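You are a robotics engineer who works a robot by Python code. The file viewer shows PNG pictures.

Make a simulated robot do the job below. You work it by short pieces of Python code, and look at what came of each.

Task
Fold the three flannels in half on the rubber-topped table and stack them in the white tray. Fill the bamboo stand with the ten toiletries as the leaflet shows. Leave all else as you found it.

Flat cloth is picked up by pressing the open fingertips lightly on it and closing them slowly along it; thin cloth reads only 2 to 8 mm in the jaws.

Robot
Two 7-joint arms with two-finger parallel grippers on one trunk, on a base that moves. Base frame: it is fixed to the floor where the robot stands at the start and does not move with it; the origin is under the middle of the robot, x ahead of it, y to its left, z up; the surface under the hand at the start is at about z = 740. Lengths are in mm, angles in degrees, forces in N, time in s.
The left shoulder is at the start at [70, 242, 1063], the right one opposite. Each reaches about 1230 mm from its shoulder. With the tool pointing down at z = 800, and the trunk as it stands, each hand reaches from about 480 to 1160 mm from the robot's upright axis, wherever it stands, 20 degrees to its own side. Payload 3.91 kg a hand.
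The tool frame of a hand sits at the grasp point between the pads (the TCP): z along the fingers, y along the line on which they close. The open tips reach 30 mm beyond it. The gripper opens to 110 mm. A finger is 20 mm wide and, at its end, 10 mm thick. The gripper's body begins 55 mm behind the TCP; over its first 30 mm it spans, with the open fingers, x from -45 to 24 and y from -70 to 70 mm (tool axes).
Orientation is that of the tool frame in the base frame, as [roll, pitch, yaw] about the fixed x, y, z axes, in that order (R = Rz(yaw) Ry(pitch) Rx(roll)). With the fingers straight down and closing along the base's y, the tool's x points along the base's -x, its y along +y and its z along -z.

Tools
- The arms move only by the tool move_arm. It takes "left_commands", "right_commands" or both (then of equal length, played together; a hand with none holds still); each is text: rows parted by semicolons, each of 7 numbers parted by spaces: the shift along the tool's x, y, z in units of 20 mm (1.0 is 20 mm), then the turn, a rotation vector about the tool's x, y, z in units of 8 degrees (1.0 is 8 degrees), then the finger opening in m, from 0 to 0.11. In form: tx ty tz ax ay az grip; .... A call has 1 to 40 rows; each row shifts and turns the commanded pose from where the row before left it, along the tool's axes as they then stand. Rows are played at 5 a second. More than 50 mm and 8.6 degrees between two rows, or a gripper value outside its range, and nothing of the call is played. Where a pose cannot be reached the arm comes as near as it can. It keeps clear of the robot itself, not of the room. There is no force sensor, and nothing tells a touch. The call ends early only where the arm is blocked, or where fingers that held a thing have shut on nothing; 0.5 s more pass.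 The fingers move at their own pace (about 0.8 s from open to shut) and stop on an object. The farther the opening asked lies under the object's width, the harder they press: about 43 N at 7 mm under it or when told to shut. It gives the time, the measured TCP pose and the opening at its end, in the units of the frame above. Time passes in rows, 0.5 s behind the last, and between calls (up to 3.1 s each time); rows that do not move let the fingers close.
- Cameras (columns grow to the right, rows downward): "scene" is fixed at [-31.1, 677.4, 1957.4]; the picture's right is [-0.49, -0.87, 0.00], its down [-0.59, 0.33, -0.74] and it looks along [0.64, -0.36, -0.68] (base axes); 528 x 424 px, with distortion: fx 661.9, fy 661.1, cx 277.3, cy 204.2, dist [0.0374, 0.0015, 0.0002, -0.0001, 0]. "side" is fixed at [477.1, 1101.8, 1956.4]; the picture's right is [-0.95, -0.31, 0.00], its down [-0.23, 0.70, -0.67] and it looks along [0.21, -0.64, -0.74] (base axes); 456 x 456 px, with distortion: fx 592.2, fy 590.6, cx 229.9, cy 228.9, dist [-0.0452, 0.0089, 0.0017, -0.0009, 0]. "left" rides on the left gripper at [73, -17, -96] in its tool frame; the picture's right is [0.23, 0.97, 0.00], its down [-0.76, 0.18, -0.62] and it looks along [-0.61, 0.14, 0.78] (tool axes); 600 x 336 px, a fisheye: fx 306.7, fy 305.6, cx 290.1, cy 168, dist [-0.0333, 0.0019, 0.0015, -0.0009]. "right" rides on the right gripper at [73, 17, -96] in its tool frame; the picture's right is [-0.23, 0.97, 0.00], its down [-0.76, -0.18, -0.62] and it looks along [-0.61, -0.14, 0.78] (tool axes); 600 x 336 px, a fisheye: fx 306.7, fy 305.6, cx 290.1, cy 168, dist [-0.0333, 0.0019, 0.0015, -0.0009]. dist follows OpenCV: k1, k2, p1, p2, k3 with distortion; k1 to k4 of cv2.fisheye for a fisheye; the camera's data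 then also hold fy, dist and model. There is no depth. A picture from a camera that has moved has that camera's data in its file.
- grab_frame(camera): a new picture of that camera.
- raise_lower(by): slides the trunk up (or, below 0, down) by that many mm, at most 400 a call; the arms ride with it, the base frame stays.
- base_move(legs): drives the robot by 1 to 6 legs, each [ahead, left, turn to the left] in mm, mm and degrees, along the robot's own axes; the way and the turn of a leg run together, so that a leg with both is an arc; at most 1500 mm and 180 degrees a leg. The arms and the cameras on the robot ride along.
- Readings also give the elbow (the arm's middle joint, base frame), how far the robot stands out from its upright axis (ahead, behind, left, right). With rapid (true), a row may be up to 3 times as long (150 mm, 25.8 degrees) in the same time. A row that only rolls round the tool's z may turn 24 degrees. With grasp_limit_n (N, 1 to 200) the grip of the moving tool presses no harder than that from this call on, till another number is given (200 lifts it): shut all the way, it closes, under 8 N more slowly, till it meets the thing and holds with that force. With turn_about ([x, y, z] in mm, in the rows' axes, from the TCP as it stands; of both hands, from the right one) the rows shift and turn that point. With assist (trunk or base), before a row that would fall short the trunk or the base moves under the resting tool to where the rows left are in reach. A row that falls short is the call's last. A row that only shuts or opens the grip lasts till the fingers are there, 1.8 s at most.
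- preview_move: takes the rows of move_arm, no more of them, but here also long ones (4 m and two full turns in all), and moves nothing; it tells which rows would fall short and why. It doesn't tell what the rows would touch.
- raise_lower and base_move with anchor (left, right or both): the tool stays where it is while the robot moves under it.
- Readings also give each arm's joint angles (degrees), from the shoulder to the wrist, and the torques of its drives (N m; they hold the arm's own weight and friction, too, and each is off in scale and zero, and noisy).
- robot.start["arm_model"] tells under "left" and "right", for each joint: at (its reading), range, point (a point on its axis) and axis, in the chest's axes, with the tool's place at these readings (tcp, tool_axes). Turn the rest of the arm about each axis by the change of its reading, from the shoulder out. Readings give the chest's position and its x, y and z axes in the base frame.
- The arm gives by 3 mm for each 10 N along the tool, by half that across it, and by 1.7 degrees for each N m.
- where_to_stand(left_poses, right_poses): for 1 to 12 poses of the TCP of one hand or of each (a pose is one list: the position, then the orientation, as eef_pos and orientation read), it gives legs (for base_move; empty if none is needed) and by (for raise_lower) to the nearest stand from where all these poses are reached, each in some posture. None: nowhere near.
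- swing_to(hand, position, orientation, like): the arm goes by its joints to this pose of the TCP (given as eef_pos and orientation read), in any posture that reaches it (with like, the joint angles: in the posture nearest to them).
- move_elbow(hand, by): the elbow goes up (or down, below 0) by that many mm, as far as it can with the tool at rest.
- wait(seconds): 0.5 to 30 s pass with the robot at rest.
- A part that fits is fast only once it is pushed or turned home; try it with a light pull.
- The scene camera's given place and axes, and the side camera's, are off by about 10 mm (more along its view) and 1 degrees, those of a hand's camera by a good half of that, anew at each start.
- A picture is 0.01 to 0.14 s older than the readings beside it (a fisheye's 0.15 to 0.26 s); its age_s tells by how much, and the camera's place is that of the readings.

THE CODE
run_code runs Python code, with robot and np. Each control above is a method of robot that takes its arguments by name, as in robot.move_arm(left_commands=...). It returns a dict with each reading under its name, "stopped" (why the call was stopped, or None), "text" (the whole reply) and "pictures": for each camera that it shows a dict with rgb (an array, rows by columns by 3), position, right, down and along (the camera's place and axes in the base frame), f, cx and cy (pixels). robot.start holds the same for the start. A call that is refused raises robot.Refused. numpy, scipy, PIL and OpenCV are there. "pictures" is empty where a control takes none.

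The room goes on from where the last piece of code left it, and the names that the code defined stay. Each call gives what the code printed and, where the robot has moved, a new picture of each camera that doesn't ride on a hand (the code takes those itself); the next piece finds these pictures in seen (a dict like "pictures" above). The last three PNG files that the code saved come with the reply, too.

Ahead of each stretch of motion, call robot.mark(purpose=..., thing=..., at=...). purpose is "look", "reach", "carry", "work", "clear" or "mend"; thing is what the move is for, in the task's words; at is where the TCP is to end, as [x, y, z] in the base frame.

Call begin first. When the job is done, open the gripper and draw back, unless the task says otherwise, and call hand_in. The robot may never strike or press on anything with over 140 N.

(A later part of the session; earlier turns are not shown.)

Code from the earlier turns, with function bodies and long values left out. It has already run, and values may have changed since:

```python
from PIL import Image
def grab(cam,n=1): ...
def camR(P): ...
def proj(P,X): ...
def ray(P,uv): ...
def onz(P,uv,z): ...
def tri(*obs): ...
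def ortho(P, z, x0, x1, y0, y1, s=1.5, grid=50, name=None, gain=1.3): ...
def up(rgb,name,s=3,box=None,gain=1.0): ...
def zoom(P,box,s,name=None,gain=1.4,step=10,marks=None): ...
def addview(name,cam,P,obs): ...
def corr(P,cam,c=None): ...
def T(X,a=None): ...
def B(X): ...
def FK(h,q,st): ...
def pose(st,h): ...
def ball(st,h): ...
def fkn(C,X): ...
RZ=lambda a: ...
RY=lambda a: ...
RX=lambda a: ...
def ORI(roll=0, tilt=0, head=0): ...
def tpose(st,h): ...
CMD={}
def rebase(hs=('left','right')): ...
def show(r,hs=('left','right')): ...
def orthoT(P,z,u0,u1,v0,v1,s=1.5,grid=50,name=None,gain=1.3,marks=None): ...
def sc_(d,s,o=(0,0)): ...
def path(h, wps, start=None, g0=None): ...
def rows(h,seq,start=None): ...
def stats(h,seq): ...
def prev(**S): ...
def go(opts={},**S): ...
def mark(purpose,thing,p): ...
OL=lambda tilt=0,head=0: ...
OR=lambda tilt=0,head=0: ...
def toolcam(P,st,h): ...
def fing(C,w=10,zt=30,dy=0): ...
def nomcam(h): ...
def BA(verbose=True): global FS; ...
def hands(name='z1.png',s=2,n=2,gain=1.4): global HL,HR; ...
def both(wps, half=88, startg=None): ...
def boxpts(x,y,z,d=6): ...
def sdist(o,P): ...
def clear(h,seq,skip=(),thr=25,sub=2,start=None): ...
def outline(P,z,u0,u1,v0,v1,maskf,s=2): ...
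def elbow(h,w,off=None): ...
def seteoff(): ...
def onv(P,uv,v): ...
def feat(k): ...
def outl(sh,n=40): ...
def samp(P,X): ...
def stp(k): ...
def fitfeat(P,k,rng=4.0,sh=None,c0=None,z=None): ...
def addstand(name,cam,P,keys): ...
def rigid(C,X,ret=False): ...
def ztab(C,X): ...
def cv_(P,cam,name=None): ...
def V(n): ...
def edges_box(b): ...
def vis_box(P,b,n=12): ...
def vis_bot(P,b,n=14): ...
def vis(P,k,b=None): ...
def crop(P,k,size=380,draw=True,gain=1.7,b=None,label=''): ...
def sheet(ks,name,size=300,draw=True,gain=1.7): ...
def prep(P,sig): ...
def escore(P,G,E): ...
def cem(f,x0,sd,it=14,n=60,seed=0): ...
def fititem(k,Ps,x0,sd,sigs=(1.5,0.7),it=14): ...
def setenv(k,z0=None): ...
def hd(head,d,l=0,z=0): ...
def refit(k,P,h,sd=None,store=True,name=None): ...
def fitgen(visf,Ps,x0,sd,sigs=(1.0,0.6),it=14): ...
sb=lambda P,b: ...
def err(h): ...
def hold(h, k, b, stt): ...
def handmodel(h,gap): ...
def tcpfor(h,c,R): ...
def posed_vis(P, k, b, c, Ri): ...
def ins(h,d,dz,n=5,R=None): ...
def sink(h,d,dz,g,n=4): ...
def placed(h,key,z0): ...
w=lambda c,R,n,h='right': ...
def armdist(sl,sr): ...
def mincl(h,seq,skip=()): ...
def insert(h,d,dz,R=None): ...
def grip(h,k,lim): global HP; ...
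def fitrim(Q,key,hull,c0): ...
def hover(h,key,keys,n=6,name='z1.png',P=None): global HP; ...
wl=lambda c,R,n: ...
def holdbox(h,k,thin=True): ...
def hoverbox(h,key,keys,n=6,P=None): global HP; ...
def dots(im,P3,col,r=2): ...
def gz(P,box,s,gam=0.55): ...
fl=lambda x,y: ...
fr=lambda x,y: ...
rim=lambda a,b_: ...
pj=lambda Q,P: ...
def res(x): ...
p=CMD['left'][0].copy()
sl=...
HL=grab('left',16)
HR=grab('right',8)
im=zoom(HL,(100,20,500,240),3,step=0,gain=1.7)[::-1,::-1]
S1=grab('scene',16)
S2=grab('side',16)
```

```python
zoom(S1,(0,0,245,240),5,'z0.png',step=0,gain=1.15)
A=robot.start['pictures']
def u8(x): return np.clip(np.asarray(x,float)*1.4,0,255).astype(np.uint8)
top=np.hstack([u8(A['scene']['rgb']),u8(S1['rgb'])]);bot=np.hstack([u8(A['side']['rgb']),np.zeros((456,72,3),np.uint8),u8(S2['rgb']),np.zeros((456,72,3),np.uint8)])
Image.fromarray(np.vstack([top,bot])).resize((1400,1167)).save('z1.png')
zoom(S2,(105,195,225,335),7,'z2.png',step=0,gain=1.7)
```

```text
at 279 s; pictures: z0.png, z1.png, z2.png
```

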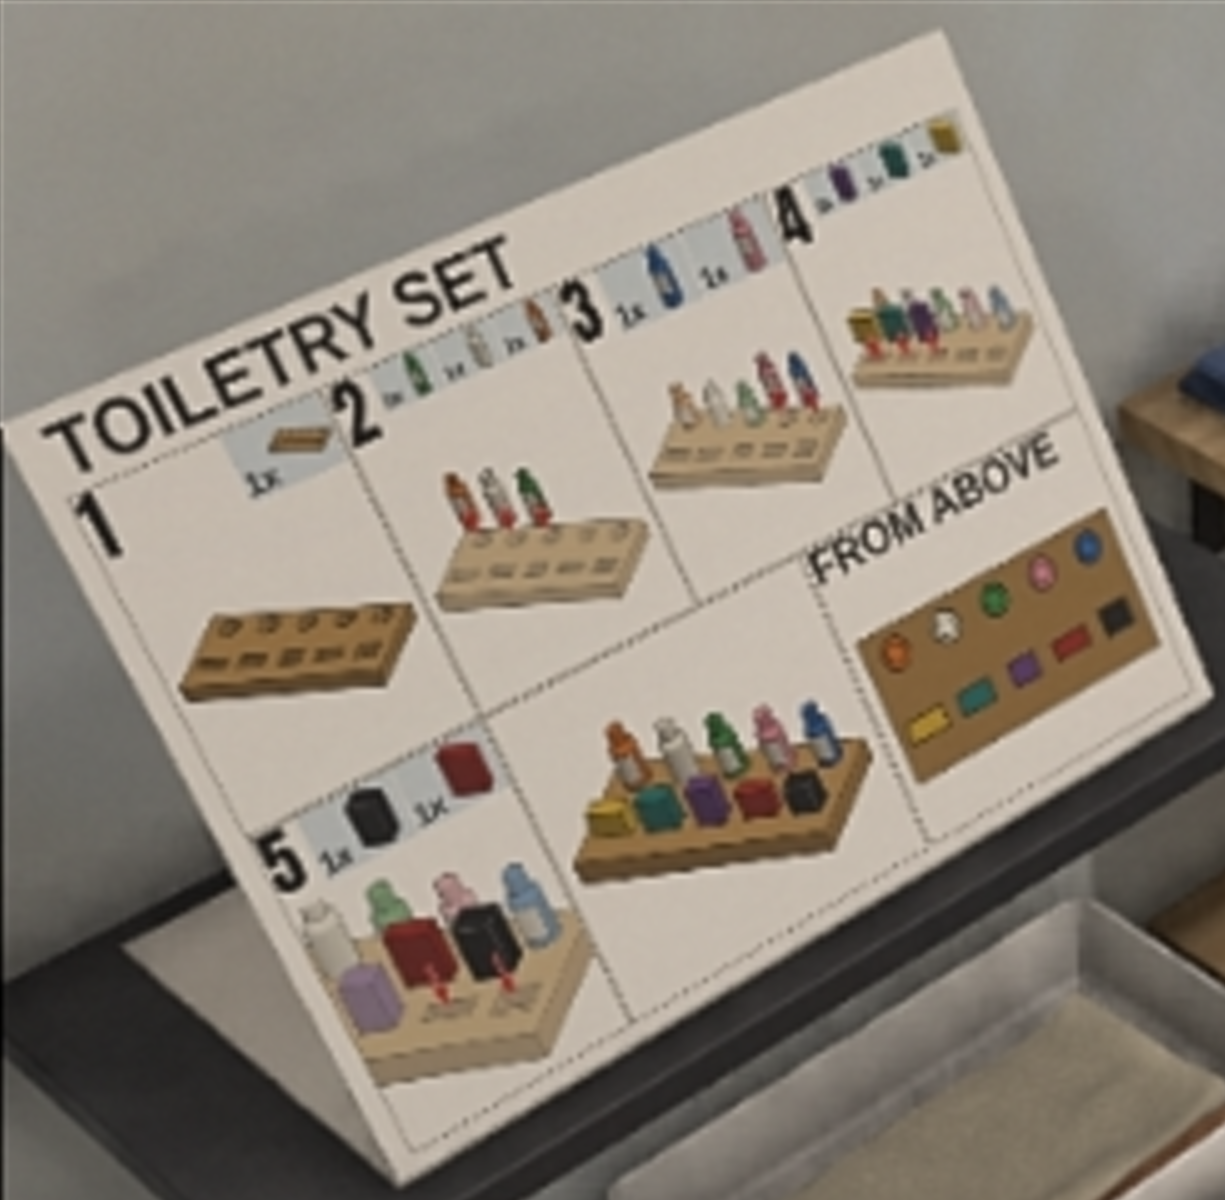

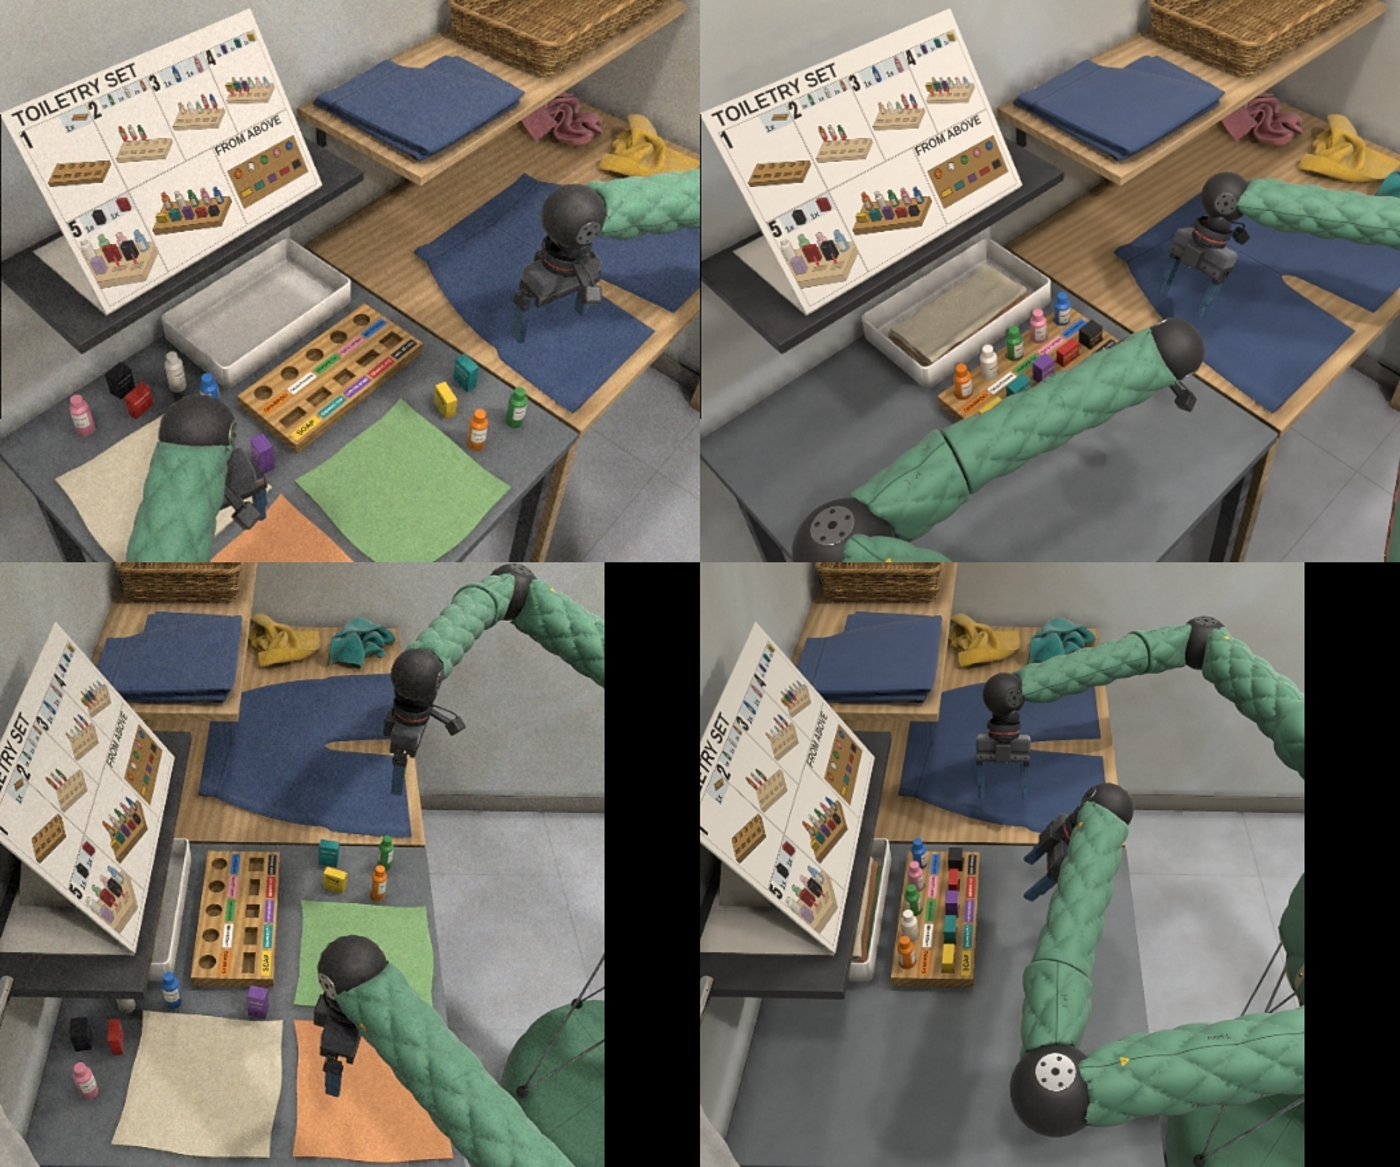

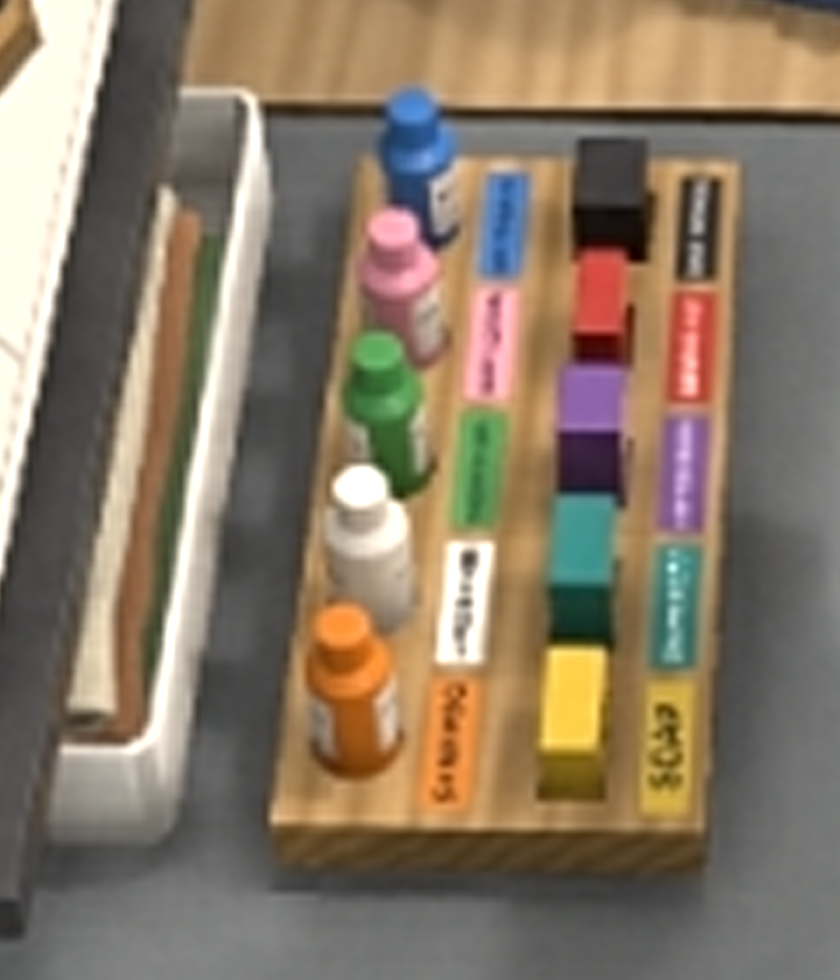

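Request:
hand_in()

```text
Handed in.
```

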